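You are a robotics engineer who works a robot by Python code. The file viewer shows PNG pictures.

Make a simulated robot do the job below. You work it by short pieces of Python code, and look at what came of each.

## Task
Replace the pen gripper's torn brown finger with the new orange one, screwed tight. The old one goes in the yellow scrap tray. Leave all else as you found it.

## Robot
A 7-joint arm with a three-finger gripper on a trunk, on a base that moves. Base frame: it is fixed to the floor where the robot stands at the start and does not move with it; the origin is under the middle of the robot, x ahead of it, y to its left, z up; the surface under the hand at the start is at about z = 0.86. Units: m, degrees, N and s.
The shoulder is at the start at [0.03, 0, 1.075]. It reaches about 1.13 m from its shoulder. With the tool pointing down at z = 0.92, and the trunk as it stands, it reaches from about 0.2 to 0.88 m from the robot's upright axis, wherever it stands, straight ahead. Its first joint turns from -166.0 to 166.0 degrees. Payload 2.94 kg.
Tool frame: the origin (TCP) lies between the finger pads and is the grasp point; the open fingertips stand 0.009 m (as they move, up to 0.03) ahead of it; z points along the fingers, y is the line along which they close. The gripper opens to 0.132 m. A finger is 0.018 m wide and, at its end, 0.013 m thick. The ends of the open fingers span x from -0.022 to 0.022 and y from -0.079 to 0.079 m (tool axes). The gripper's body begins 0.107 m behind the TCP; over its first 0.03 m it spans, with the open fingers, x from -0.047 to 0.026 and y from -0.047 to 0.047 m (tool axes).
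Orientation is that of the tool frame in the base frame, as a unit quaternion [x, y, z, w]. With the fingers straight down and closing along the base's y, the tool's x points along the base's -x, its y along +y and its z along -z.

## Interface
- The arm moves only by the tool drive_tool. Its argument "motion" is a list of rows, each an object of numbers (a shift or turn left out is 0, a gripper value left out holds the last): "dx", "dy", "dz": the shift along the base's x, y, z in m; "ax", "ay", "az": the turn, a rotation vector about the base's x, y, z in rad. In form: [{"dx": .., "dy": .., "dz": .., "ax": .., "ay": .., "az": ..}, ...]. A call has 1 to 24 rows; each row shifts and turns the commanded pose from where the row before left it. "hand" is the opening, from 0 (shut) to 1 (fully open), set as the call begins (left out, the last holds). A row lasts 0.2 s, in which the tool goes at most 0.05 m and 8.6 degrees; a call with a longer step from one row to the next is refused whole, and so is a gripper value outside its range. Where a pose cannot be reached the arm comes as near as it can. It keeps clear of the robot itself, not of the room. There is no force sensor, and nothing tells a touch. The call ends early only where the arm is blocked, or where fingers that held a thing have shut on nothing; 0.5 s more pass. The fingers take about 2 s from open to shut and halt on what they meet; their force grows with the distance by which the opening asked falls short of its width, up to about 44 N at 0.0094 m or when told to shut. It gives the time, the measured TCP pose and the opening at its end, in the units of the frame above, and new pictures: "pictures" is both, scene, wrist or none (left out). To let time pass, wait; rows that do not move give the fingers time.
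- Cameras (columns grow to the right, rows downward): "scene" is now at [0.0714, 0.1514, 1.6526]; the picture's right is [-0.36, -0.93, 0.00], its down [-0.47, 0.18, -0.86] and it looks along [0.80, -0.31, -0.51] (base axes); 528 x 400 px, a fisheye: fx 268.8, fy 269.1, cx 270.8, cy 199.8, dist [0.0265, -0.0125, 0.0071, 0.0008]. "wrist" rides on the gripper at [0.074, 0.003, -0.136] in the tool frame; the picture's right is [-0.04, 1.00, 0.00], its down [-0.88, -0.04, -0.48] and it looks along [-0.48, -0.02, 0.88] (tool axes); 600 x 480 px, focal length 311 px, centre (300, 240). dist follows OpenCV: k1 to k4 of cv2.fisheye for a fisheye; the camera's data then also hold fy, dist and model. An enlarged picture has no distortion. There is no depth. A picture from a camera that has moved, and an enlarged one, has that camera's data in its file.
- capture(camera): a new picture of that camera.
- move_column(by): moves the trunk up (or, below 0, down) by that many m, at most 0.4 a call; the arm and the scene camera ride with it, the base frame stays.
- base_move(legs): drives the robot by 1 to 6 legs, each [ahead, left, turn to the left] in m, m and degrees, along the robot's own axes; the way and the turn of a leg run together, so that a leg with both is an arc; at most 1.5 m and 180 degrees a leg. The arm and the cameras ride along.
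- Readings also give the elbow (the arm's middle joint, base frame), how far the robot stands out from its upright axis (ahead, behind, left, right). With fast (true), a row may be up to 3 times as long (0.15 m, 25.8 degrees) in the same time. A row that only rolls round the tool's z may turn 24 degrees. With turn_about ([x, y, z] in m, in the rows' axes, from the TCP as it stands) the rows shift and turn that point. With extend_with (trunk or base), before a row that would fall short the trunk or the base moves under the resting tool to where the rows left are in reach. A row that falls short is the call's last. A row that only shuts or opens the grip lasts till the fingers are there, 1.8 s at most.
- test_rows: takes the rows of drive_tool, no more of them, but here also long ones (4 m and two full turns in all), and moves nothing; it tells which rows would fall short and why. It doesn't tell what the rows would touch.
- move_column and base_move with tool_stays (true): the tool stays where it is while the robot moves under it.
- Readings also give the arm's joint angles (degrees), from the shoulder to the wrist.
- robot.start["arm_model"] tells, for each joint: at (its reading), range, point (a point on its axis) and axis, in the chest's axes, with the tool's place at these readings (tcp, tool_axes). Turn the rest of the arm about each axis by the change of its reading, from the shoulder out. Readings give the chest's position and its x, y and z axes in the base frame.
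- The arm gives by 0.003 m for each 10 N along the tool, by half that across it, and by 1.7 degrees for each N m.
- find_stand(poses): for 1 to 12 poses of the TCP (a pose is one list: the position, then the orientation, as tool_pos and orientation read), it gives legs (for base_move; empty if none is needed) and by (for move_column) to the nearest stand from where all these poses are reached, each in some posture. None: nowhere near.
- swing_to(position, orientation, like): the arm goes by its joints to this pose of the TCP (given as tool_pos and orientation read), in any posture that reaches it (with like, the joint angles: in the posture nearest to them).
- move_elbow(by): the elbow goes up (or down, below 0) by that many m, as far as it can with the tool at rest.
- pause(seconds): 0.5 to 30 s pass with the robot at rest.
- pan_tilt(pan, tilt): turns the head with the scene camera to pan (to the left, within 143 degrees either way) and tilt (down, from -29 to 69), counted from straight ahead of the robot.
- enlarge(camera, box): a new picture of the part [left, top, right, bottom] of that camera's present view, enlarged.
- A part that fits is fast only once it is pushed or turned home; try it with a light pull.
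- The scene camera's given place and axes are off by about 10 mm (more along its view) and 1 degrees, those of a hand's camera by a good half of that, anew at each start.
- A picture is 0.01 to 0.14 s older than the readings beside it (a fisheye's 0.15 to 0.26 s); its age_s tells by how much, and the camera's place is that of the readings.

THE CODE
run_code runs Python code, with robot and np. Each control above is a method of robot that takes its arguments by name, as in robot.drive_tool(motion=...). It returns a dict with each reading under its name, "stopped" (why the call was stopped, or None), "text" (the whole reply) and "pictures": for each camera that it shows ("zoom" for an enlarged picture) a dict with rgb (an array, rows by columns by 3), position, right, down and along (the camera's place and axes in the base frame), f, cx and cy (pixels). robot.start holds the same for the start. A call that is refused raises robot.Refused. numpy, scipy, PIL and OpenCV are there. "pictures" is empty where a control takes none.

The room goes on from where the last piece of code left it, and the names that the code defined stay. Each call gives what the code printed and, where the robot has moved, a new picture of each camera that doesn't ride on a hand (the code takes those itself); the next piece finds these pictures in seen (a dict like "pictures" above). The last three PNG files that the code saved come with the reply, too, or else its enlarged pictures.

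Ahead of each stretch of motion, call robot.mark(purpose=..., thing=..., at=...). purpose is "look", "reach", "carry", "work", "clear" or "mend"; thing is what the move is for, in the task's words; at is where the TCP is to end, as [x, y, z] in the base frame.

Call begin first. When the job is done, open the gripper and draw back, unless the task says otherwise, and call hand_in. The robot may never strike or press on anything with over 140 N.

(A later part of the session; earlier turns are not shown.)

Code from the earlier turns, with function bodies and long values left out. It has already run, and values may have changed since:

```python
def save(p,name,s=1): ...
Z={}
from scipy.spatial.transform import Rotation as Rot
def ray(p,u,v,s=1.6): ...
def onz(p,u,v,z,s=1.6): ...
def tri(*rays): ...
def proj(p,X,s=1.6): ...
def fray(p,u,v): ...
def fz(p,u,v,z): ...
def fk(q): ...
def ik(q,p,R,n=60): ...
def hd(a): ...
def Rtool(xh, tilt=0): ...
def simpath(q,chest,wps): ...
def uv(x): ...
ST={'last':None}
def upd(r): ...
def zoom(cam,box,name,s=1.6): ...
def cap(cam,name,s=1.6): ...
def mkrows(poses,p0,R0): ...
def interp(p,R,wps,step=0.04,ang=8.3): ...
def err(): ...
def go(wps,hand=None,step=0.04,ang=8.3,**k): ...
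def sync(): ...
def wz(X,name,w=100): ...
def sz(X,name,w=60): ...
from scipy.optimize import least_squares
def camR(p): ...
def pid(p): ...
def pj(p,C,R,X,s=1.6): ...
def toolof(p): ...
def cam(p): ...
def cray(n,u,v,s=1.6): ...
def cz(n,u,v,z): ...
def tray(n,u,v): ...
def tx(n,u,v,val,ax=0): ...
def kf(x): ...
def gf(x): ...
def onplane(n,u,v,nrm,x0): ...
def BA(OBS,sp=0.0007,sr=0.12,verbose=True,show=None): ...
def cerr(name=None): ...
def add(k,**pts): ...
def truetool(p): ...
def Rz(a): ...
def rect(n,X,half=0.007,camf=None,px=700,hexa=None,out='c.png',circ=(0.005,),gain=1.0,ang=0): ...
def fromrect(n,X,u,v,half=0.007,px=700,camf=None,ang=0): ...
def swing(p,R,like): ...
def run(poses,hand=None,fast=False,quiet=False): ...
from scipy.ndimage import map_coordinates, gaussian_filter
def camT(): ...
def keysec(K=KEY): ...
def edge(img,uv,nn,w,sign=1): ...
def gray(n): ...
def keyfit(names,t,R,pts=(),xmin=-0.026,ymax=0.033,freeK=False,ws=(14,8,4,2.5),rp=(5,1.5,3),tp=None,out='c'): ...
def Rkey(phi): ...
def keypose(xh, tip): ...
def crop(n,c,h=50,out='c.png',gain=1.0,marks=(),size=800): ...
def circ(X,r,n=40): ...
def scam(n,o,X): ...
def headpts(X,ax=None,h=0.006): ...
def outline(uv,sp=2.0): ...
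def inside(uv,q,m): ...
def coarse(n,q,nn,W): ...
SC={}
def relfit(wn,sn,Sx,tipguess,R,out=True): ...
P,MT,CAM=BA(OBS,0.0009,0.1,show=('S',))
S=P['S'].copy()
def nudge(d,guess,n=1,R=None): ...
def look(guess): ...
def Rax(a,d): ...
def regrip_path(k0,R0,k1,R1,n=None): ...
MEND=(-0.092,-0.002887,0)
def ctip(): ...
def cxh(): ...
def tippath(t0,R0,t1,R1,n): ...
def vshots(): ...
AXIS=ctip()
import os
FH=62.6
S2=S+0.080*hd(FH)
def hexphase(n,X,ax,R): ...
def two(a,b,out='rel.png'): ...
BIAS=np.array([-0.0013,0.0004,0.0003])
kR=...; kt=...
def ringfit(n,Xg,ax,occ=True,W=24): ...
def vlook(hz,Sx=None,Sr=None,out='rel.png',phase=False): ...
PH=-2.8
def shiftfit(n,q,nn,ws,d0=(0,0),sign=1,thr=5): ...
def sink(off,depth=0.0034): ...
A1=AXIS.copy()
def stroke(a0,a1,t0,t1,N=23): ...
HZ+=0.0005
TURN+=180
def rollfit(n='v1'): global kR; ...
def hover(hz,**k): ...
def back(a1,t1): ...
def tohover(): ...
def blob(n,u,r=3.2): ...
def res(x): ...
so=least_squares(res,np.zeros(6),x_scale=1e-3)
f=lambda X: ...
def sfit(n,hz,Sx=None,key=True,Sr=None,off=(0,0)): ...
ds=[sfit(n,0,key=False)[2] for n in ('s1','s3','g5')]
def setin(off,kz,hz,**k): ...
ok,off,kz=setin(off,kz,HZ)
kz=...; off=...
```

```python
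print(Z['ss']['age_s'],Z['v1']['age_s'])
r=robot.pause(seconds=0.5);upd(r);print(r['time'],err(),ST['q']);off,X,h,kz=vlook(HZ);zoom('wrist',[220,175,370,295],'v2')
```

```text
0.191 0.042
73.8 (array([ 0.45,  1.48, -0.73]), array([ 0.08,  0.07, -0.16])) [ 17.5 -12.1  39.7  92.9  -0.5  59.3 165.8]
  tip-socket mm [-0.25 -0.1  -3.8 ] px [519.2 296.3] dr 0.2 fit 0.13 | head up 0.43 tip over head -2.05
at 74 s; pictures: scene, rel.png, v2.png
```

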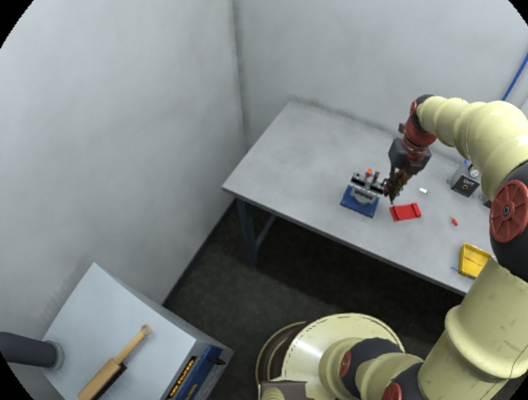

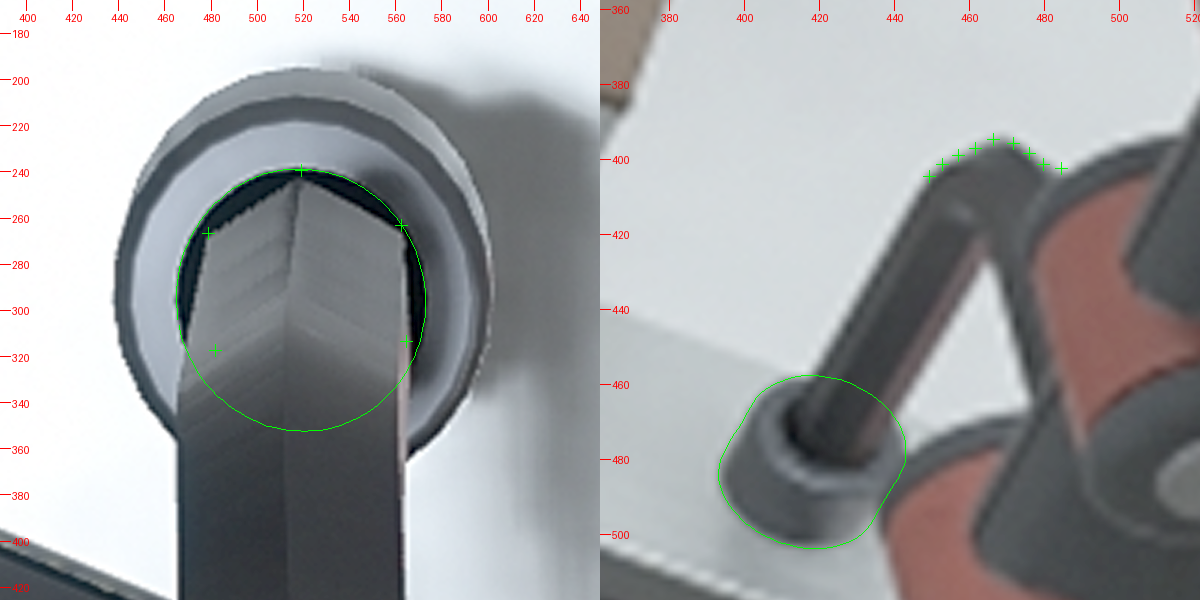

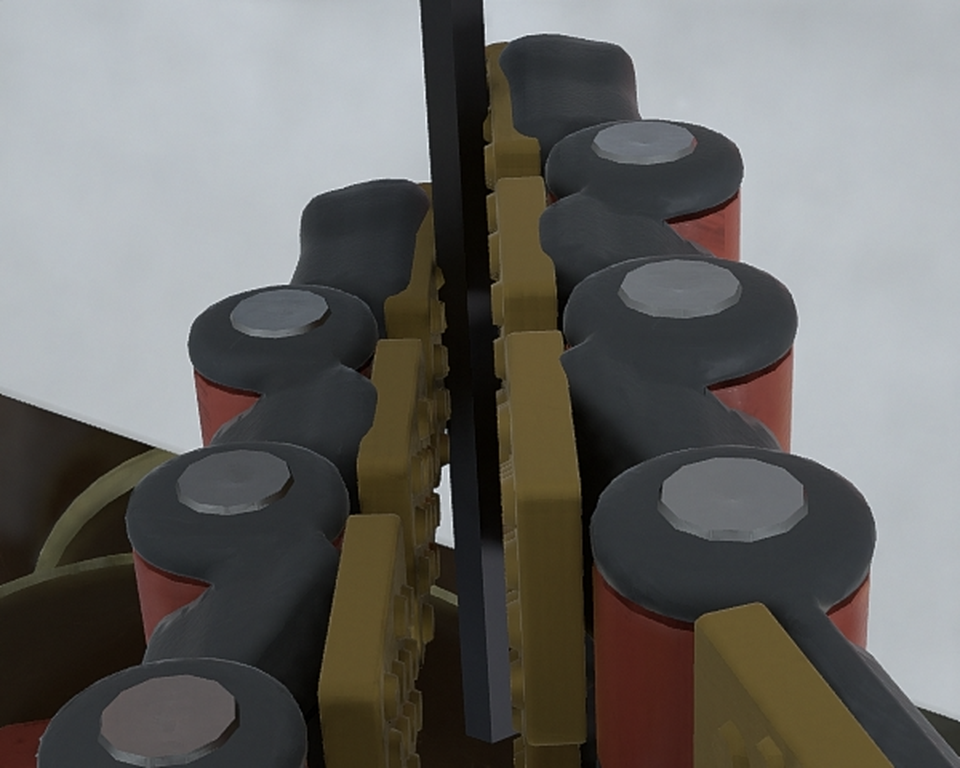

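```python
BIAS[2]=0.0015
A0=S+np.array([-0.0012,-0.0007,0.0015-0.0035])
def unscrew():
    global HZ,TURN
    robot.mark(purpose='work',thing='screw of the brown finger, undone with the hex key',at=list(map(float,keypose(181,A1+[0,0,HZ])[0])))
    t=ctip();t0=t.copy();t0[2]=A0[2]+HZ-0.0002
    pre=[] if abs(t0[2]-t[2])<0.0008 else [keypose(PH,t+(t0-t)*0.55)]
    N=22;s=np.r_[np.ones(N-1),0.75].cumsum();s/=s[-1];t1=A1+[0,0,HZ+0.0005];a0=PH+1.5
    run(pre+[keypose(a0,t0)]+[keypose(a0+(181-a0)*u,t0+(t1-t0)*u) for u in s]);HZ+=0.0005;TURN+=180
    print('TURN',TURN,'HZ',round(HZ*1e3,2));return hover(HZ,out='e.png')
def cycle():
    global off,X,h,kz
    off,X,h,kz=tohover()
    if abs(h-(HZ*1e3-0.15))>0.4: print('rise differs');return False
    robot.mark(purpose='work',thing='hex key into the screw',at=list(map(float,ST['cp']-[0,0,0.0047])))
    ok,off,kz=setin(off,kz,HZ)
    if not ok: return False
    off,X,h,kz=unscrew()
    return abs(h-(HZ*1e3-0.15))<0.35 and np.linalg.norm(off[:2])<0.0006
unscrew();print(cycle())
```

```text
t 78.8 p [0.8032 0.3046 1.0294] err [ 0.57 -0.26  1.22] [-0.14 -0.21  0.05] gap 0.0043 q [ 15.1   2.3  34.7  80.2   0.5  62.5 -16.3]
TURN 385.0 HZ 1.1
  roll change -0.75
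  tip-socket mm [ 0.35 -0.15 -4.75] px [530.6 296.4] dr 0.07 fit 0.03 | head up 0.85 tip over head -2.13 
t 83.9 p [0.7029 0.3064 1.0337] err [-0.95  1.14 -0.43] [-0.15  0.21 -0.28] gap 0.0043 q [ 17.8 -10.5  36.2  94.8   0.1  59.6 165.3]
  roll change 0.25
  tip-socket mm [-1.13 -0.16  1.2 ] px [522.9 267.8] dr 0.32 fit 0.13 | head up 0.86 tip over head 3.22 
  roll change -0.0
  tip-socket mm [ 0.12 -0.33 -1.1 ] px [521.2 295.8] dr 0.01 fit 0.05 | head up 0.72 tip over head 1.91 
t 89.9 p [0.8028 0.3051 1.0297] err [0.17 0.11 1.02] [ 0.13  0.03 -0.07] gap 0.0043 q [ 14.9   3.8  32.   81.8   0.2  62.3 -15.9]
TURN 565.0 HZ 1.6
  roll change 0.1
  tip-socket mm [ 0.48 -0.2  -4.75] px [527.2 294.3] dr -0.03 fit 0.08 | head up 1.14 tip over head -1.6 
True
at 90 s; pictures: scene, h.png, e.png
```

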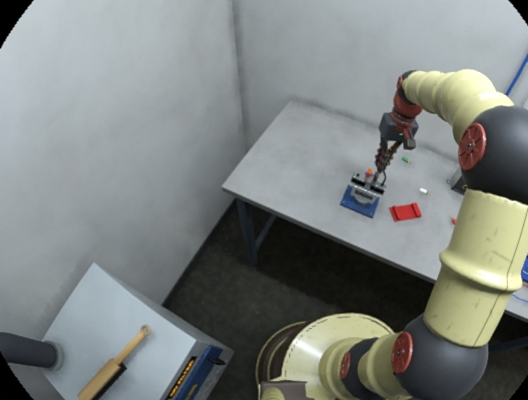

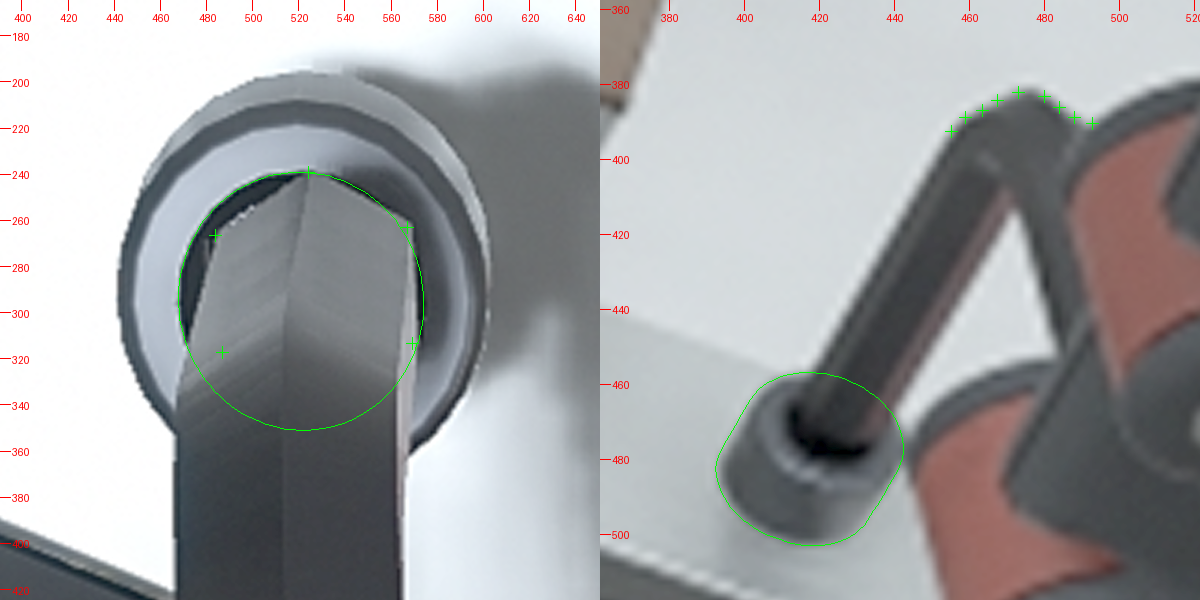

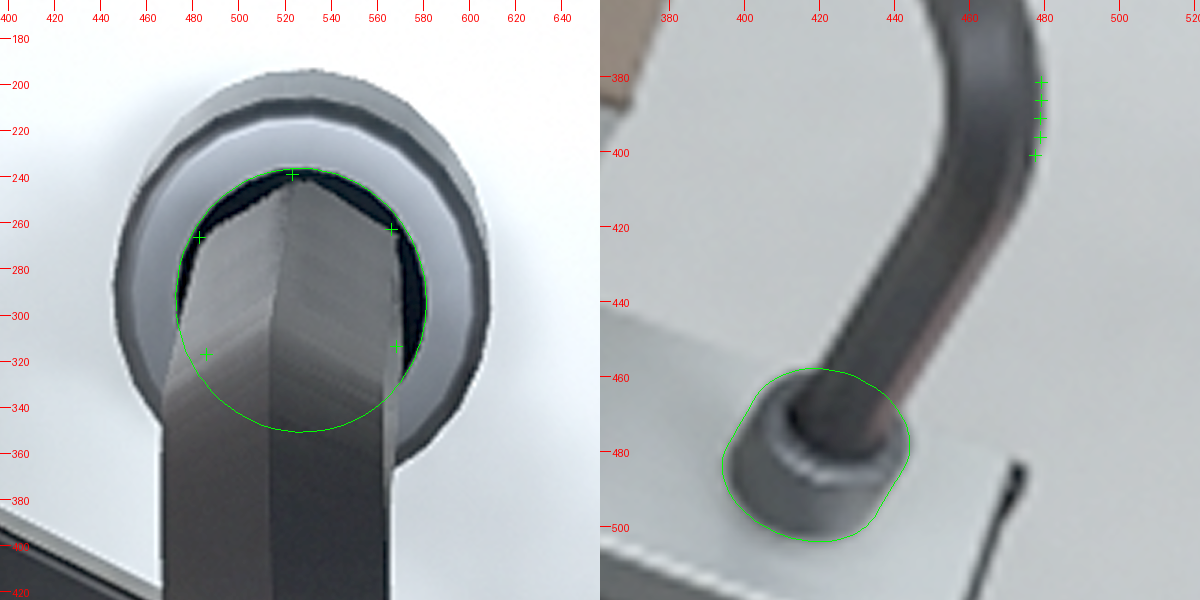

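```python
def rise(n,hz0=0,plot=False,Sx=None):
    Sx=S if Sx is None else Sx
    p=Z[n];f=lambda X:pj(p,SC['C'],SC['R'],X,1)
    q,nn=outline(f(headpts(S2)),1);x2,_,_=shiftfit(n,q,nn,(3,2),coarse(n,q,nn,14));ref=x2[:2]-SC['d2']
    az=np.degrees(np.arctan2(*(SC['C']-Sx)[1::-1]));zs=np.arange(-3,3,0.05)+hz0*1e3;img=gray(n)
    arc=np.array([hd(az+a)*0.00465 for a in np.linspace(-35,35,15)])
    v=np.array([map_coordinates(img,(f(Sx+arc+[0,0,z/1e3])+ref).T[::-1],order=3).mean() for z in zs])
    v=v-gaussian_filter(v,20);k=abs(zs-hz0*1e3)<1.6
    return round(float(zs[k][np.argmax(v[k])]),2)
print([rise(n) for n in ('s1','s3','s5','g5')],rise('ss',HZ))
crop('ss',(420,480),40,'c1.png',1.6);crop('s5',(422,476),40,'c2.png',1.6)
```

```text
[0.35, 0.2, 0.2, 0.4] 1.6
at 90 s; pictures: c1.png, c2.png
```

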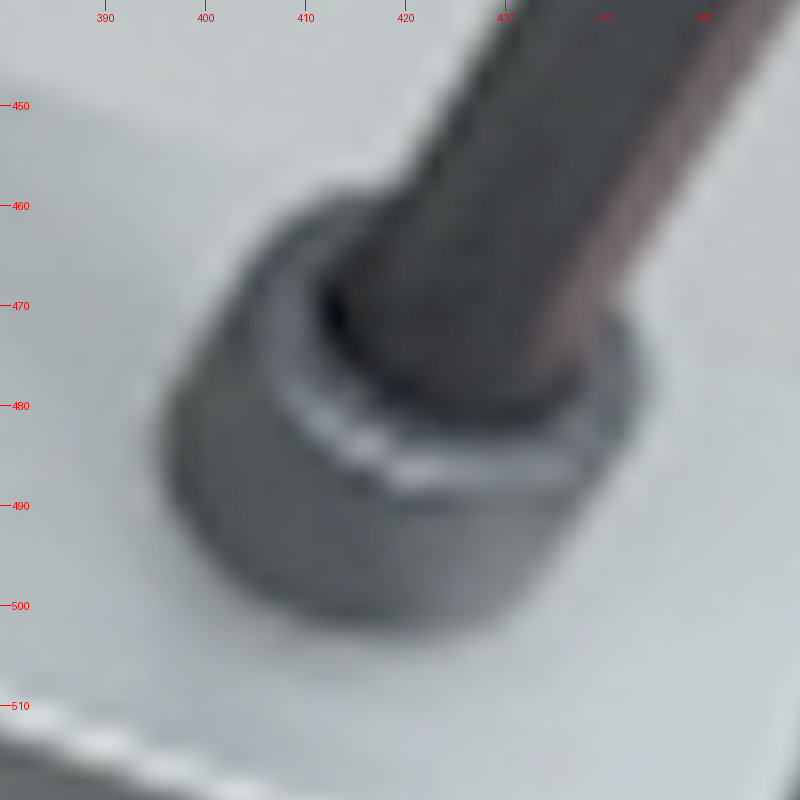

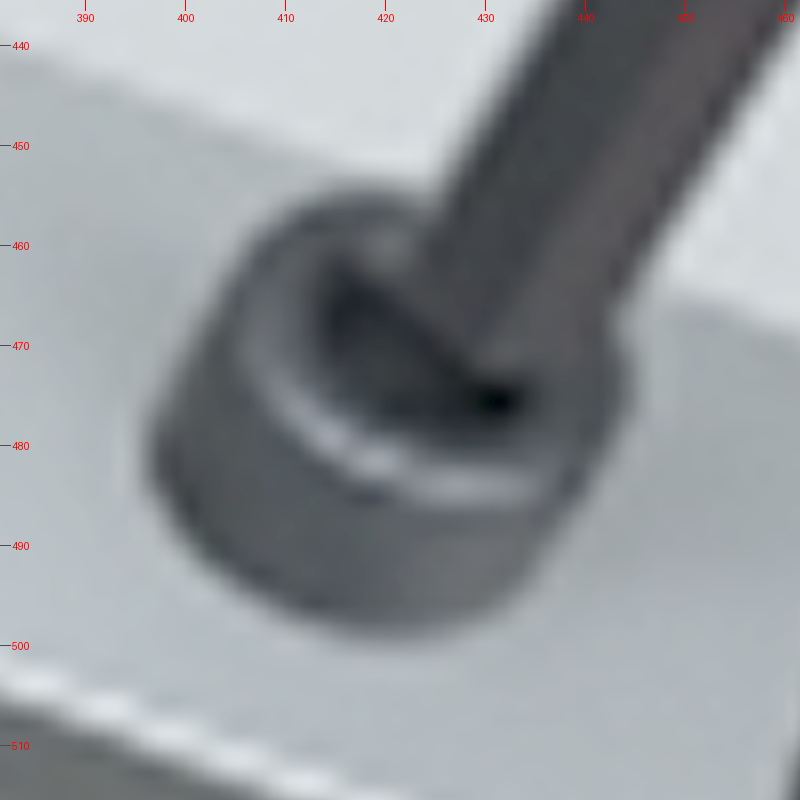

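```python
HZ=0.00135;RLAST=1.3
A0[2]-=0.0002
def cycle():
    global off,X,h,kz,HZ,RLAST
    off,X,h,kz=tohover();r0=rise('ss',HZ)-0.28;print('  rise',round(r0,2))
    if abs(r0-HZ*1e3)>0.4: print('rise differs');return False
    robot.mark(purpose='work',thing='hex key into the screw',at=list(map(float,ST['cp']-[0,0,0.0047])))
    ok,off,kz=setin(off,kz,HZ)
    if not ok: return False
    off,X,h,kz=unscrew();r1=rise('ss',HZ)-0.28;print('  rise',round(r1,2))
    good=abs(r1-HZ*1e3)<0.33 and np.linalg.norm(off[:2])<0.0007
    HZ=0.5*HZ+0.5*r1/1e3
    return good
for i in range(2):
    if not cycle(): print('check');break
```

```text
t 95.2 p [0.7048 0.3039 1.0355] err [ 0.94 -1.44  1.32] [-0.03  0.09  0.18] gap 0.0043 q [ 17.8  -9.2  33.8  96.1  -0.1  59.1 165.1]
  roll change 0.05
  tip-socket mm [ 0.21 -0.63  1.  ] px [515.9 292.5] dr 0.21 fit 0.15 | head up 1.15 tip over head 3.78 
  rise 1.47
  roll change -0.05
  tip-socket mm [-0.62 -0.66 -1.1 ] px [513.5 283.3] dr -0.02 fit 0.11 | head up 1.1 tip over head 3.88 
  roll change -0.0
  tip-socket mm [-0.59  0.42 -1.1 ] px [531.7 282.3] dr 0.21 fit 0.15 | head up 1.09 tip over head 2.5 
  roll change -0.0
  tip-socket mm [ 0.59 -0.51 -1.1 ] px [518.2 304.4] dr 0.01 fit 0.06 | head up 1.13 tip over head 2.33 
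  roll change -0.05
  tip-socket mm [-0.27  0.57 -1.1 ] px [535.2 287.6] dr 0.04 fit 0.06 | head up 1.16 tip over head 4.08 
check
at 98 s; pictures: scene, h.png
```

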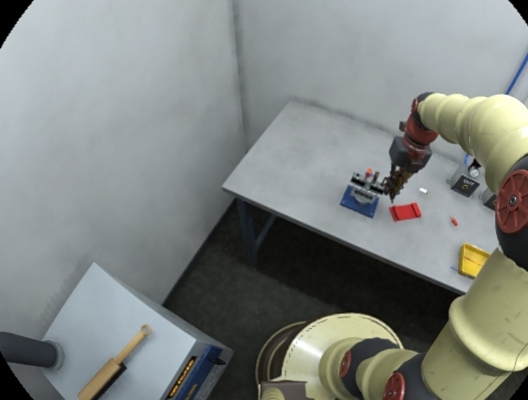

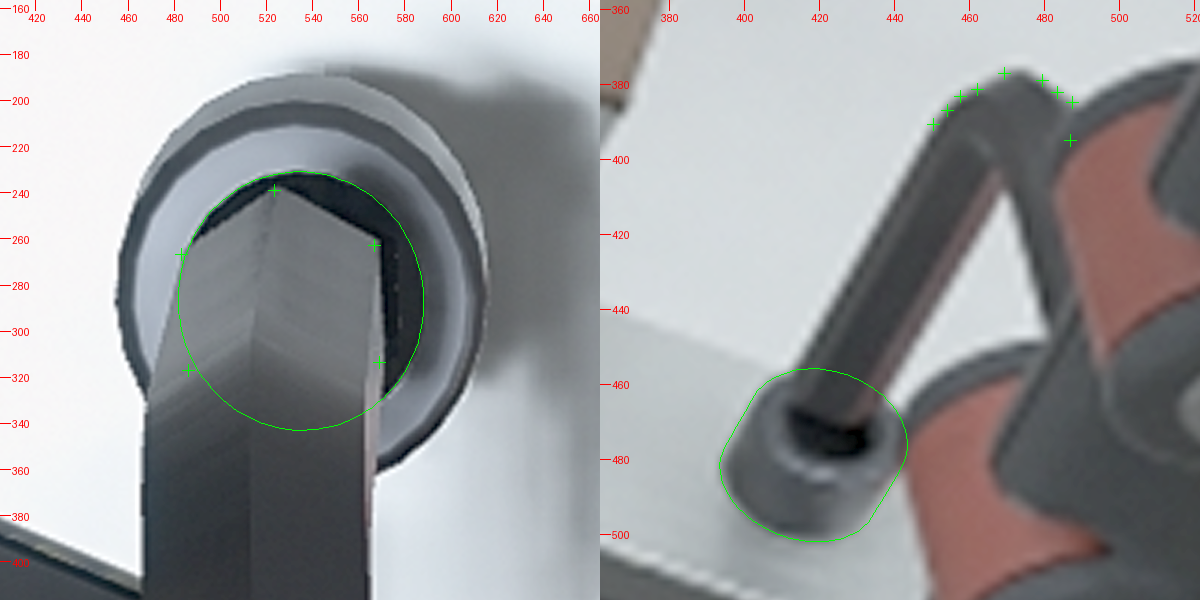

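```python
print(ST['last']['text'],err());cerr();print((ctip()-S)*1e3)
zoom('wrist',[220,175,370,295],'v2');zoom('wrist',[235,95,335,175],'v1');sz(S+[-0.03,0,0.025],'ss',50)
p=Z['ss'];f=lambda X:pj(p,SC['C'],SC['R'],X,1)
q,nn=outline(f(headpts(S2)),1);print(shiftfit('ss',q,nn,(3,2),coarse('ss',q,nn,14))[0])
```

```text
time: 98.0
tool_pos: [0.704, 0.3073, 1.0321]
orientation: [1.0, -0.026, -0.001, 0.001]
finger_gap: 0.0043
joint angles: [17.6, -9.2, 34.0, 96.3, -0.1, 58.8, 165.5]
elbow: [0.3433, 0.4166, 1.4818]
joints allow a turn about the tool's z of: [0.0, -330.0]
trunk travel left (down, up): [-0.139, 0.401]
robot x, y, heading: [0.2226, 0.4516, 0.3]
stands out: [0.578, 0.291, 0.271, 0.27]
chest position: [0.2248, 0.4475, 1.073]
chest axes: [[1.0, 0.0039, -0.0032], [-0.0039, 1.0, -0.0001], [0.0032, 0.0001, 1.0]]
head pan, tilt: [0.0, 56.0] (array([-0.45,  0.5 ,  0.02]), array([-0.03,  0.09, -0.28]))
cam-derived err [-0.17 -0.28  1.05] [ 0.01  0.08 -0.08]
[-0.6126  0.7253  1.75  ]
[ 3.4062 -0.2548 -0.2945]
at 98 s; pictures: v2.png, v1.png, ss.png
```

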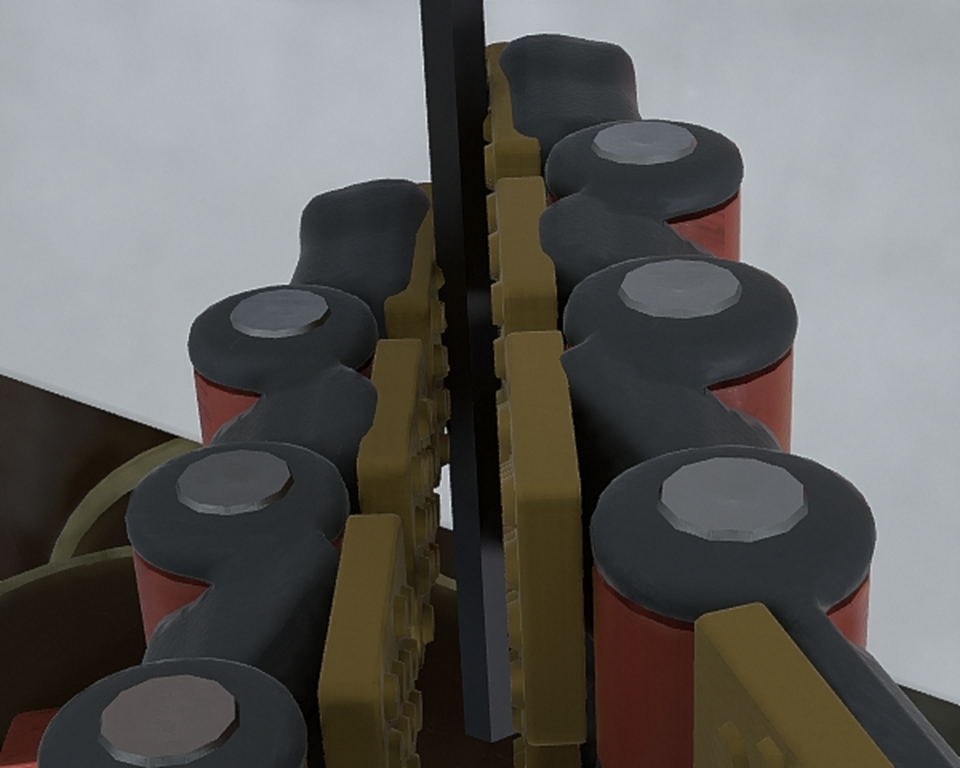

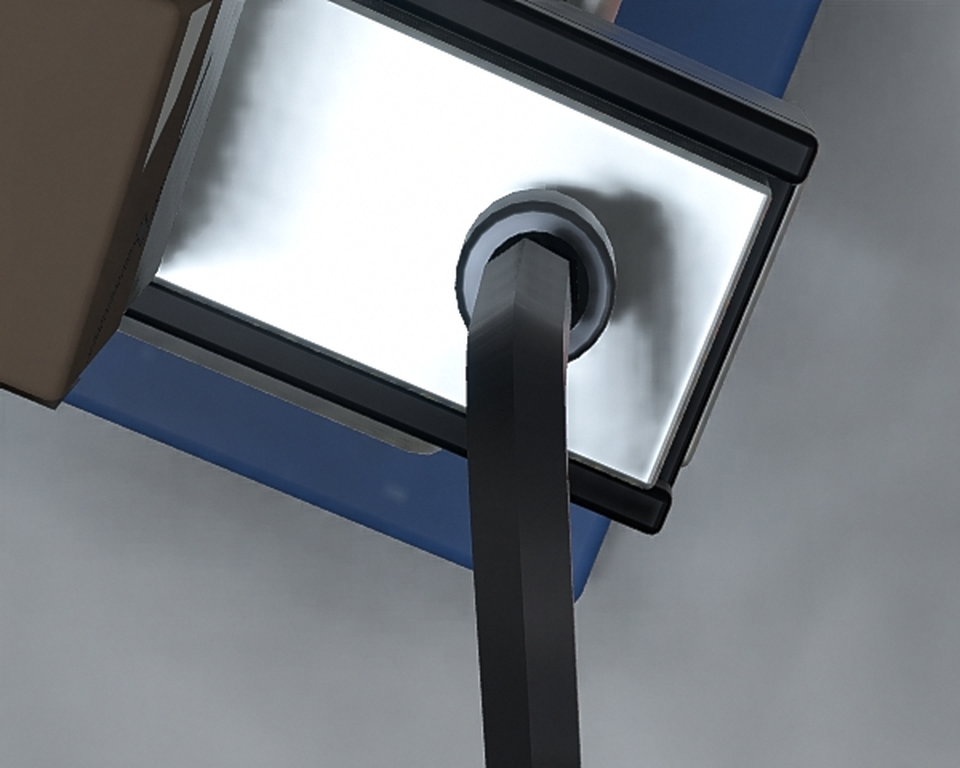

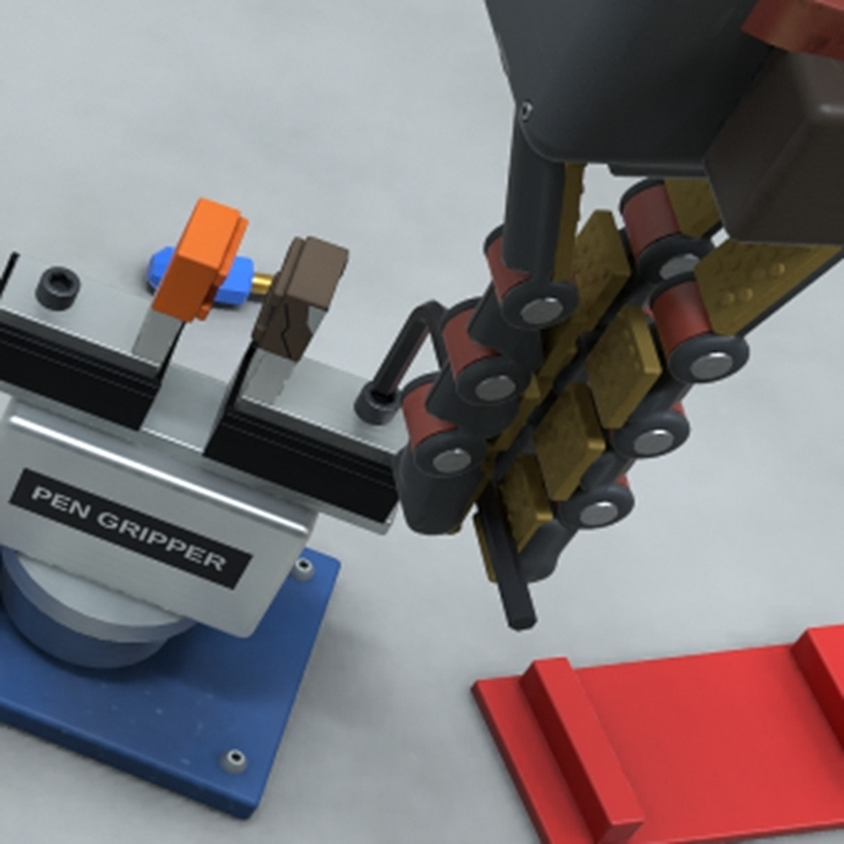

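```python
print(sorted(os.listdir('.'))[:20])
def jawfit(n,R=None,cp=None,show=False):
    # tool position from the edges of the finger's plate and the rails (rotation as commanded)
    R=ST['cR'] if R is None else R; cp=ST['cp'] if cp is None else cp
    ex,ey=hd(FH),hd(FH+90);Wp=[];Wn=[];sg=[]
    def line(a,b,nrm,s,m):
        for u in np.linspace(0,1,m): v=np.array(a)*(1-u)+np.array(b)*u;Wp.append(S+(ex*v[0]+ey*v[1]+[0,0,v[2]])/1e3);Wn.append(ex*nrm[0]+ey*nrm[1]);sg.append(s)
    for s in (1,-1): line((-10,s*9.7,-6),(18,s*9.7,-6),(0,-s),1,30)
    line((-11.75,-8,-6),(-11.75,8,-6),(1,0),1,20)
    Wp_,Wn_=np.array(Wp),np.array(Wn);C,Rc=camT();p=Z[n];img=gray(n)
    def f(x,W): Rx=Rz(x[3]*1e3)@R;return pj(p,cp+x[:3]+Rx@C,Rx@Rc,W,1)
    x=np.zeros(4);ku=pj(p,C,Rc,kt+keysec()[2][10:].reshape(-1,3)@kR.T,1)
    for w in (22,8,3,2):
        q=f(x,Wp_);nn=f(x,Wp_+Wn_*1e-4)-q;nn/=np.linalg.norm(nn,axis=1)[:,None];e,g=edge(img,q,nn,w);k=(g>8)&~inside(ku,q,w+3)
        so=least_squares(lambda x:((f(x,Wp_[k])-e[k])*nn[k]).sum(1)/0.3,x,loss='soft_l1',x_scale=1e-3);x=so.x
    if show: crop(n,(480,300),330,'j.png',1,list((e[k]+.5)*1.6-.5))
    return x,np.median(abs(so.fun))*.3
print(jawfit('v1',show=True))
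def pnp3(obs,cp,R):
    C,Rc=camT();p=Z['v1']
    so=least_squares(lambda x:np.concatenate([pj(p,cp+x[:3]+Rz(x[3]*1e3)@R@C,Rz(x[3]*1e3)@R@Rc,P[k])-o for k,o in obs.items()]),np.zeros(4),x_scale=1e-3);return so.x*1e3,so.fun
print(pnp3(dict(FB=(768,197),FA=(648,483),FC=(157,276)),ST['cp'],ST['cR']))
print(pnp3(dict(FB=(767,92),FA=(634,385),FC=(147,133)),*keypose(0,AXIS+[-0.006,0,0.007])))
```

```text
['.link', '.mark', '.new', '.shown', 'a.png', 'b.png', 'c.png', 'c0.png', 'c1.png', 'c2.png', 'c3.png', 'cab.png', 'e.png', 'f1.png', 'f2.png', 'f3.png', 'f4.png', 'g0.png', 'g1.png', 'g10.png']
(array([ 0.0013, -0.0006,  0.0054,  0.0001]), np.float64(0.03532665318890237))
(array([ 1.015 , -0.7914,  4.2971,  0.4795]), array([-0.2215, -0.4295, -0.0356,  0.5931,  0.2574, -0.139 ]))
(array([ 0.955 , -1.0605,  2.9391,  1.1452]), array([ 2.8263,  2.0786, -1.6694, -3.8189, -1.2292,  1.58  ]))
at 98 s; pictures: j.png
```

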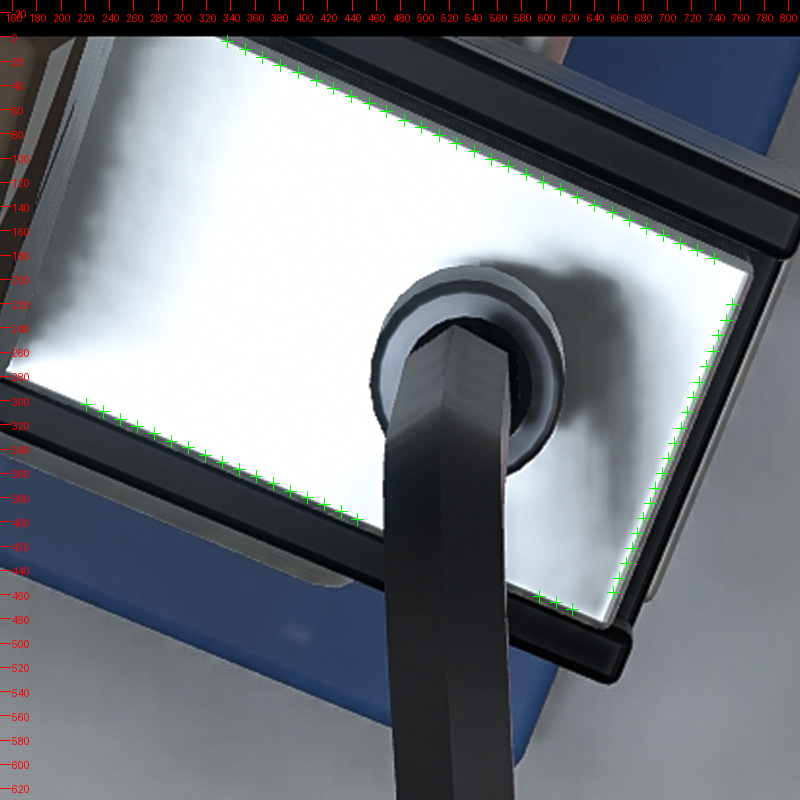

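```python
JZ0=0.0033;BIAS=np.array([-0.001,0.0003,0.0])
def vlook(hz,Sx=None,Sr=None,out='rel.png',phase=False,jaw=True):
    Sx=S if Sx is None else Sx
    zoom('wrist',[235,95,335,175],'v1');sz(S+[0,0,0.015]+(0 if Sr is None else 0.04*hd(FH)),'ss',50);os.remove('v1.png');os.remove('ss.png')
    R=ST['cR'];ax=R.T@[0,0,1.];b=BIAS.copy()
    if jaw: x,mj=jawfit('v1');b[2]=JZ0-x[2]
    Xg=R.T@(Sx+[0,0,hz]+b-ST['cp'])
    X,u,dr,m,mk=ringfit('v1',Xg,ax);off=R@(kt+kR[:,1]*0.033-X)
    h,kz,d,ms,c=sfit('ss',hz,Sx,True,Sr,off)
    C,Rc=camT();hx=pj(Z['v1'],C,Rc,kt+keysec()[2][-1][[4,5,0,1,2]]@kR.T)
    if out: two(('v1',u,130,mk+list(hx)),('ss',c,80,ms),out)
    print('  tip-socket mm',np.round(off*1e3,2),'arm z err',round(-b[2]*1e3,2),'px',np.round(u,1),'fit',round(m,2),'| head up',round(h,2),'scene tip',None if kz is None else round(kz-hz*1e3,2),('phase',round(hexphase('v1',X,ax,R),1)) if phase else '')
    return off,X,h,kz
kt,kR,_=keyfit(['v1','v2'],kt,kR,[('v2',(492,742),MEND),('v1',(526,236),(0.002887,0.033,0)),('v1',(569,261),(0.001443,0.033,0.0025*np.sign(kR[1,2])))],ymax=0.002,xmin=-0.028,rp=(3,.5,3),tp=(.0002,.002,.0003),out=None)
off,X,h,kz=vlook(HZ,out=None)
c=ST['cp'].copy();R=ST['cR'];l=-off*[.8,.8,0];dz=-off[2]-0.001
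run([(c+l+[0,0,dz*s],R) for s in (0.3,0.7,1,1)]);off,X,h,kz=vlook(HZ)
```

```text
key corner [49.6838  0.0023 14.127 ] tip [49.6768  0.1284 47.1268] x [1.     0.0008 0.0002] y [-0.0002  0.0038  1.    ] angle from z -0.22 med px 0.02 sd [0.16 0.02 0.29] [0.07 0.31 0.06] 
  tip-socket mm [0.4  0.35 2.62] arm z err 2.11 px [536.  287.5] fit 0.09 | head up 1.18 scene tip 3.21 
t 98.9 p [0.704  0.306  1.0311] err [-0.13 -0.51  2.64] [-0.03  0.09 -0.28] gap 0.0043 q [ 17.6  -9.2  34.1  96.5  -0.1  58.4 165.6]
  tip-socket mm [0.41 0.2  0.12] arm z err 3.23 px [532.8 294.3] fit 0.11 | head up 1.24 scene tip -0.52
at 99 s; pictures: scene, rel.png
```

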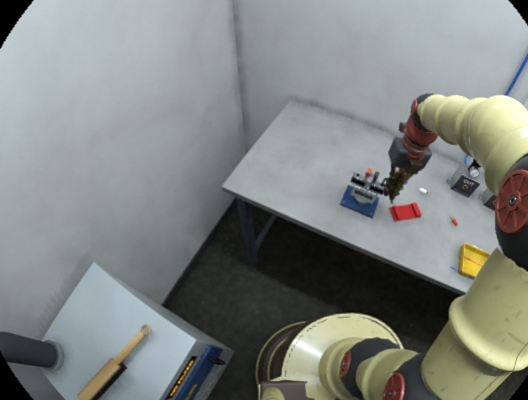

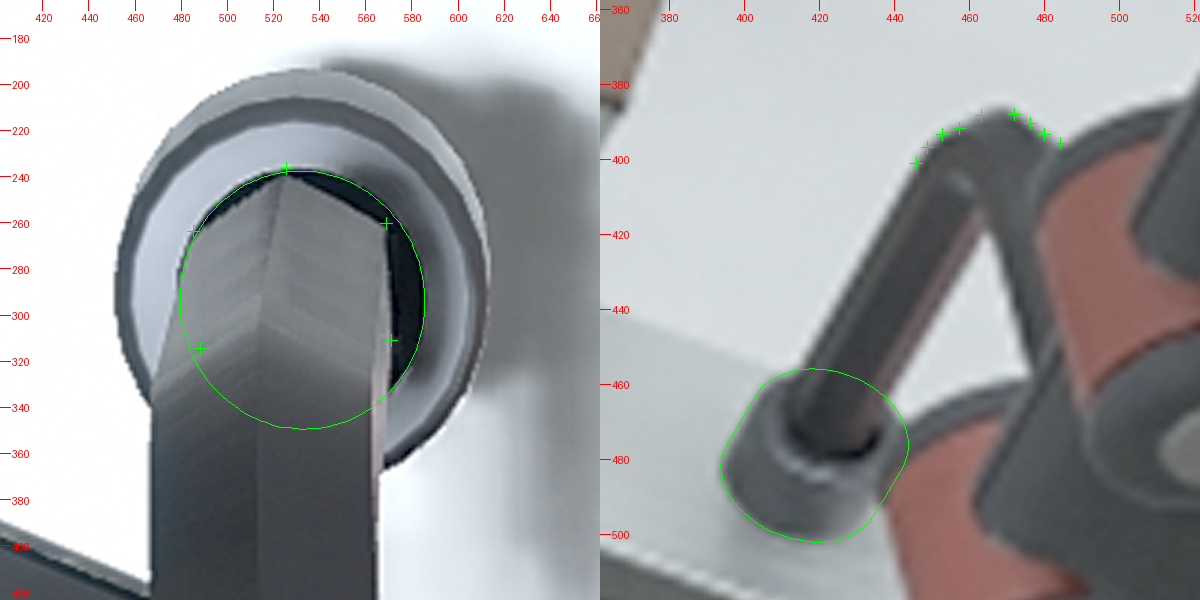

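```python
kt,kR,_=keyfit(['v1','v2'],kt,kR,[('v2',(492,742),MEND),('v1',(526,239),(0.002887,0.033,0)),('v1',(569,263),(0.001443,0.033,0.0025*np.sign(kR[1,2])))],ymax=0.002,xmin=-0.028,rp=(3,.1,3),tp=(.002,.002,.0002),out=None)
off,X,h,kz=vlook(HZ,out=None)
def slide(off,dz=0):
    c=ST['cp'].copy();R=ST['cR'];l=-off*[1,1,0];e=l/np.linalg.norm(l);pe=np.cross([0,0,1],e)*0.0003;c[2]+=dz
    run([(c+l+e*0.0002+pe,R),(c+l+e*0.0003-pe,R),(c+l+e*0.0001,R)],quiet=True)
slide(off);off,X,h,kz=hover(HZ)
```

```text
key corner [49.5336  0.0048 14.2217] tip [49.5359  0.1184 47.2215] x [ 1.      0.0011 -0.0001] y [0.0001 0.0034 1.    ] angle from z -0.2 med px 0.05 sd [0.07 0.02 0.16] [0.07 0.1  0.06] 
Traceback (most recent call last):
  File "code70", line 1, in <module>
    kt,kR,_=keyfit(['v1','v2'],kt,kR,[('v2',(492,742),MEND),('v1',(526,239),(0.002887,0.033,0)),('v1',(569,263),(0.001443,0.033,0.0025*np.sign(kR[1,2])))],ymax=0.002,xmin=-0.028,rp=(3,.1,3),tp=(.002,.002,.0002),out=None)
            ~~~~~~^^^^^^^^^^^^^^^^^^^^^^^^^^^^^^^^^^^^^^^^^^^^^^^^^^^^^^^^^^^^^^^^^^^^^^^^^^^^^^^^^^^^^^^^^^^^^^^^^^^^^^^^^^^^^^^^^^^^^^^^^^^^^^^^^^^^^^^^^^^^^^^^^^^^^^^^^^^^^^^^^^^^^^^^^^^^^^^^^^^^^^^^^^^^^^^^^^^^^^^^^^
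  File "code33", line 51, in keyfit
    im=Image.open(n+'.png').convert('RGB');d=ImageDraw.Draw(im)
       ~~~~~~~~~~^^^^^^^^^^
FileNotFoundError: [Errno 2] No such file or directory: 'v1.png'
at 99 s; pictures: none, as the robot has not moved
```

```python
save(Z['v1'],'v1.png',1.6)
kt,kR,_=keyfit(['v1','v2'],kt,kR,[('v2',(492,742),MEND),('v1',(526,239),(0.002887,0.033,0)),('v1',(569,263),(0.001443,0.033,0.0025*np.sign(kR[1,2])))],ymax=0.002,xmin=-0.028,rp=(3,.1,3),tp=(.002,.002,.0002),out=None)
off,X,h,kz=vlook(HZ,out=None)
def slide(off,dz=0):
    c=ST['cp'].copy();R=ST['cR'];l=-off*[1,1,0];e=l/np.linalg.norm(l);pe=np.cross([0,0,1],e)*0.0003;c[2]+=dz
    run([(c+l+e*0.0002+pe,R),(c+l+e*0.0003-pe,R),(c+l+e*0.0001,R)],quiet=True)
slide(off);off,X,h,kz=hover(HZ)
```

```text
key corner [49.5336  0.0048 14.2217] tip [49.5359  0.1184 47.2215] x [ 1.      0.0011 -0.0001] y [0.0001 0.0034 1.    ] angle from z -0.2 med px 0.05 sd [0.07 0.02 0.16] [0.07 0.1  0.06] 
  tip-socket mm [0.27 0.22 0.1 ] arm z err 3.3 px [532.9 294.1] fit 0.1 | head up 1.21 scene tip -0.45 
  roll change 0.25
  tip-socket mm [ 0.1  -0.11 -1.93] arm z err 1.27 px [524. 297.] fit 0.12 | head up 1.16 scene tip -1.0
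at 100 s; pictures: scene, rel.png
```

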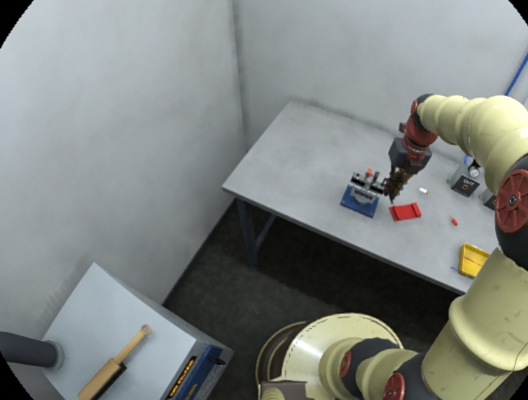

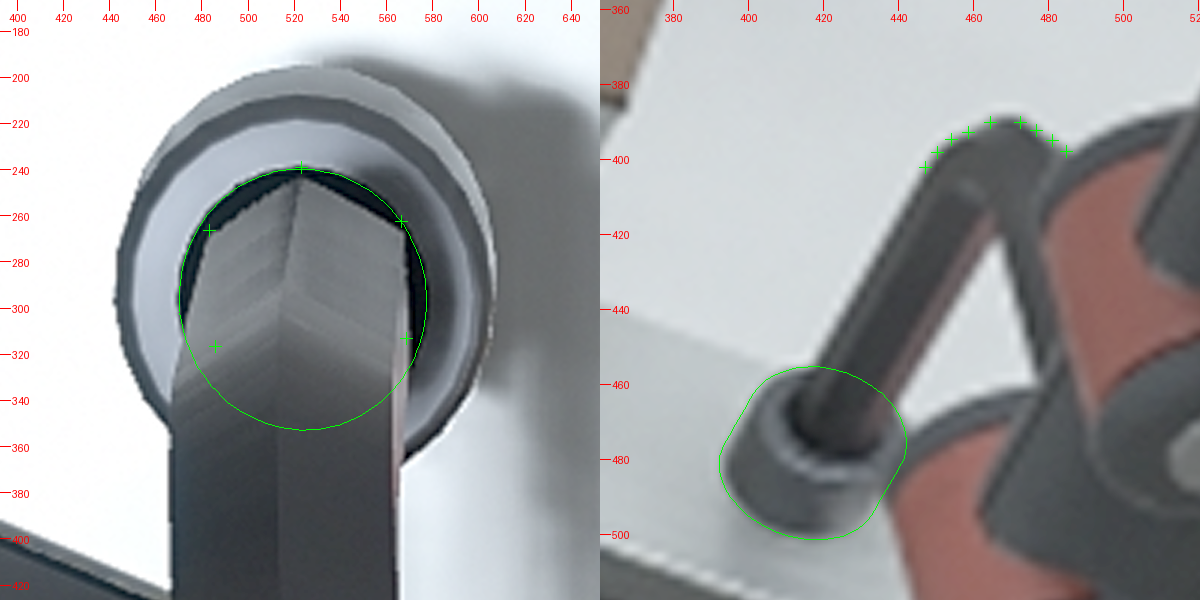

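```python
A1=S+np.array([-0.0012,0.0002,-0.0040])
def unscrew(off):
    global HZ,TURN
    robot.mark(purpose='work',thing='screw of the brown finger, undone with the hex key',at=list(map(float,keypose(181,A1+[0,0,HZ])[0])))
    t=ctip();t0=t.copy();t0[2]=S[2]+HZ-0.0035-np.clip(ZE,0,0.0018)
    N=22;s=np.r_[np.ones(N-1),0.75].cumsum();s/=s[-1];t1=A1+[0,0,HZ+0.0005];a0=PH+1.5
    run([keypose(PH,t+(t0-t)*0.6),keypose(a0,t0)]+[keypose(a0+(181-a0)*u,t0+(t1-t0)*u) for u in s]);HZ+=0.0005;TURN+=180
    print('TURN',TURN,'HZ',round(HZ*1e3,2));return hover(HZ,out='e.png')
ZE=0.0013
off,X,h,kz=unscrew(off);print(rise('ss',HZ)-0.28)
```

```text
t 105.3 p [0.8026 0.3047 1.0294] err [-0.22 -0.09  1.25] [-0.05  0.12 -0.26] gap 0.0043 q [ 15.    3.9  31.6  82.1   0.2  62.1 -15.6]
TURN 745.0 HZ 1.85
  roll change -0.7
  tip-socket mm [ 0.69 -0.22 -6.65] arm z err -2.65 px [534.1 294.8] fit 0.1 | head up 1.43 scene tip -1.48 
1.7699999999999998
at 105 s; pictures: scene, e.png
```

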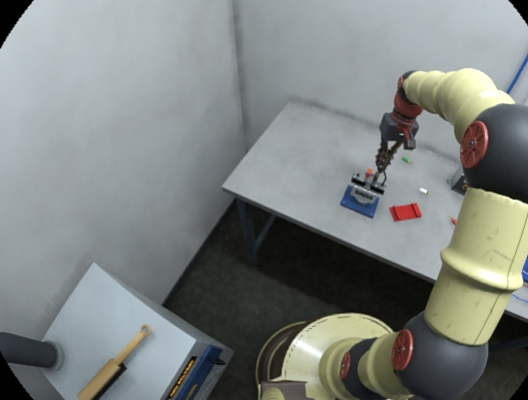

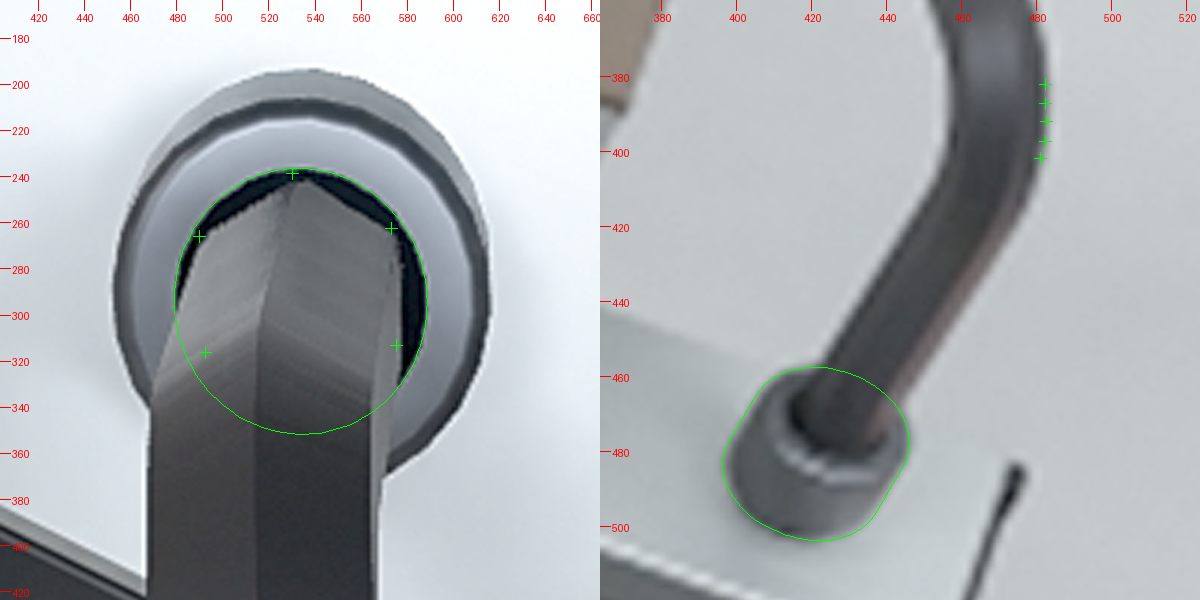

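```python
HZ=0.0018
A0=S+np.array([-0.0010,0.0000,-0.0035-0.0010])
def setin(off,hz,**k):
    global ZE
    ZE=off[2]-(ctip()[2]-S[2]-hz)
    for it in range(4):
        c=ST['cp'].copy();R=ST['cR'];l=-off*[1,1,0]
        if it==0:
            l*=0.8;dz=-off[2]-0.0012;run([(c+l+[0,0,dz*s],R) for s in (0.15,0.6,1)],quiet=True)
        else: slide(off,-0.0002-max(0,off[2]-0.0002))
        off,X,h,kz=hover(hz,out='h.png',**k)
        if np.linalg.norm(off[:2])<0.00025 or (off[2]<-0.0007 and np.linalg.norm(off[:2])<0.0004): return True,off
    return False,off
def unscrew(off):
    global HZ,TURN
    robot.mark(purpose='work',thing='screw of the brown finger, undone with the hex key',at=list(map(float,keypose(181,A1+[0,0,HZ])[0])))
    t=ctip();t0=t.copy();t0[2]=S[2]+HZ-0.0035-np.clip(ZE,0,0.0016)
    N=22;s=np.r_[np.ones(N-1),0.75].cumsum();s/=s[-1];t1=A1+[0,0,HZ+0.00045];a0=PH+1.5
    run([keypose(PH,t+(t0-t)*0.6),keypose(a0,t0)]+[keypose(a0+(181-a0)*u,t0+(t1-t0)*u) for u in s]);HZ+=0.00045;TURN+=180
    print('TURN',TURN,'HZ',round(HZ*1e3,2));return hover(HZ,out='e.png',jaw=False)
def cycle():
    global off,X,h,kz,HZ
    off,X,h,kz=tohover();r0=rise('ss',HZ)-0.28;print('  rise',round(r0,2))
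    if abs(r0-HZ*1e3)>0.45: print('rise differs');return False
    robot.mark(purpose='work',thing='hex key into the screw',at=list(map(float,ST['cp']-[0,0,0.0047])))
    ok,off=setin(off,HZ)
    if not ok: return False
    off,X,h,kz=unscrew(off);r1=rise('ss',HZ)-0.28;print('  rise',round(r1,2))
    good=abs(r1-HZ*1e3)<0.3 and np.linalg.norm(off[:2])<0.0007
    HZ=0.5*HZ+0.5*r1/1e3
    return good
for i in range(2):
    if not cycle(): print('check');break
```

```text
t 110.5 p [0.7044 0.3064 1.0324] err [0.39 0.51 0.1 ] [ 0.04 -0.1  -0.02] gap 0.0043 q [ 18.   -9.2  33.6  96.2   0.7  59.4 164.6]
  roll change 0.3
  tip-socket mm [0.28 0.68 2.02] arm z err 1.82 px [542.8 288.5] fit 0.14 | head up 1.54 scene tip 1.53 
  rise 2.07
  roll change 0.25
  tip-socket mm [-0.09 -0.15 -0.01] arm z err 3.01 px [525.1 288.6] fit 0.14 | head up 1.61 scene tip -0.41 
t 116.7 p [0.8032 0.3041 1.0302] err [ 0.38 -0.72  1.65] [-0.13  0.   -0.38] gap 0.0043 q [ 14.8   4.5  29.7  83.2  -0.2  62.2 -15.2]
TURN 925.0 HZ 2.25
  roll change -0.6
  tip-socket mm [ 0.35 -0.19 -4.  ] arm z err -0.0 px [534.9 294. ] fit 0.11 | head up 1.72 scene tip 0.49 
  rise 2.42
t 122.0 p [0.7029 0.3066 1.0342] err [-1.11  0.72  1.37] [-0.12  0.02 -0.02] gap 0.0043 q [ 18.1  -8.4  31.8  97.4   0.8  59.4 164.5]
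  roll change 0.2
  tip-socket mm [-1.08  0.3   3.35] arm z err 3.15 px [536.4 262.3] fit 0.11 | head up 1.91 scene tip 2.85 
  rise 2.6
  roll change 0.15
  tip-socket mm [ 0.28 -0.53  0.49] arm z err 4.83 px [522.2 294.3] fit 0.06 | head up 1.73 scene tip -0.59 
  roll change -0.0
  tip-socket mm [ 0.05 -0.05 -1.94] arm z err 2.9 px [528.3 295.9] fit 0.3 | head up 1.31 scene tip -1.87 
t 128.8 p [0.8018 0.3064 1.0319] err [-1.02  1.52  2.82] [-0.22 -0.11 -0.15] gap 0.0043 q [ 14.5   4.9  28.3  84.4  -0.5  61.8 -15. ]
TURN 1105.0 HZ 2.78
  roll change 1.3
  tip-socket mm [ 0.33 -0.17 -3.99] arm z err -0.0 px [518.3 294.9] fit 0.11 | head up 1.73 scene tip 0.58 
  rise 2.95
at 129 s; pictures: scene, h.png, e.png
```

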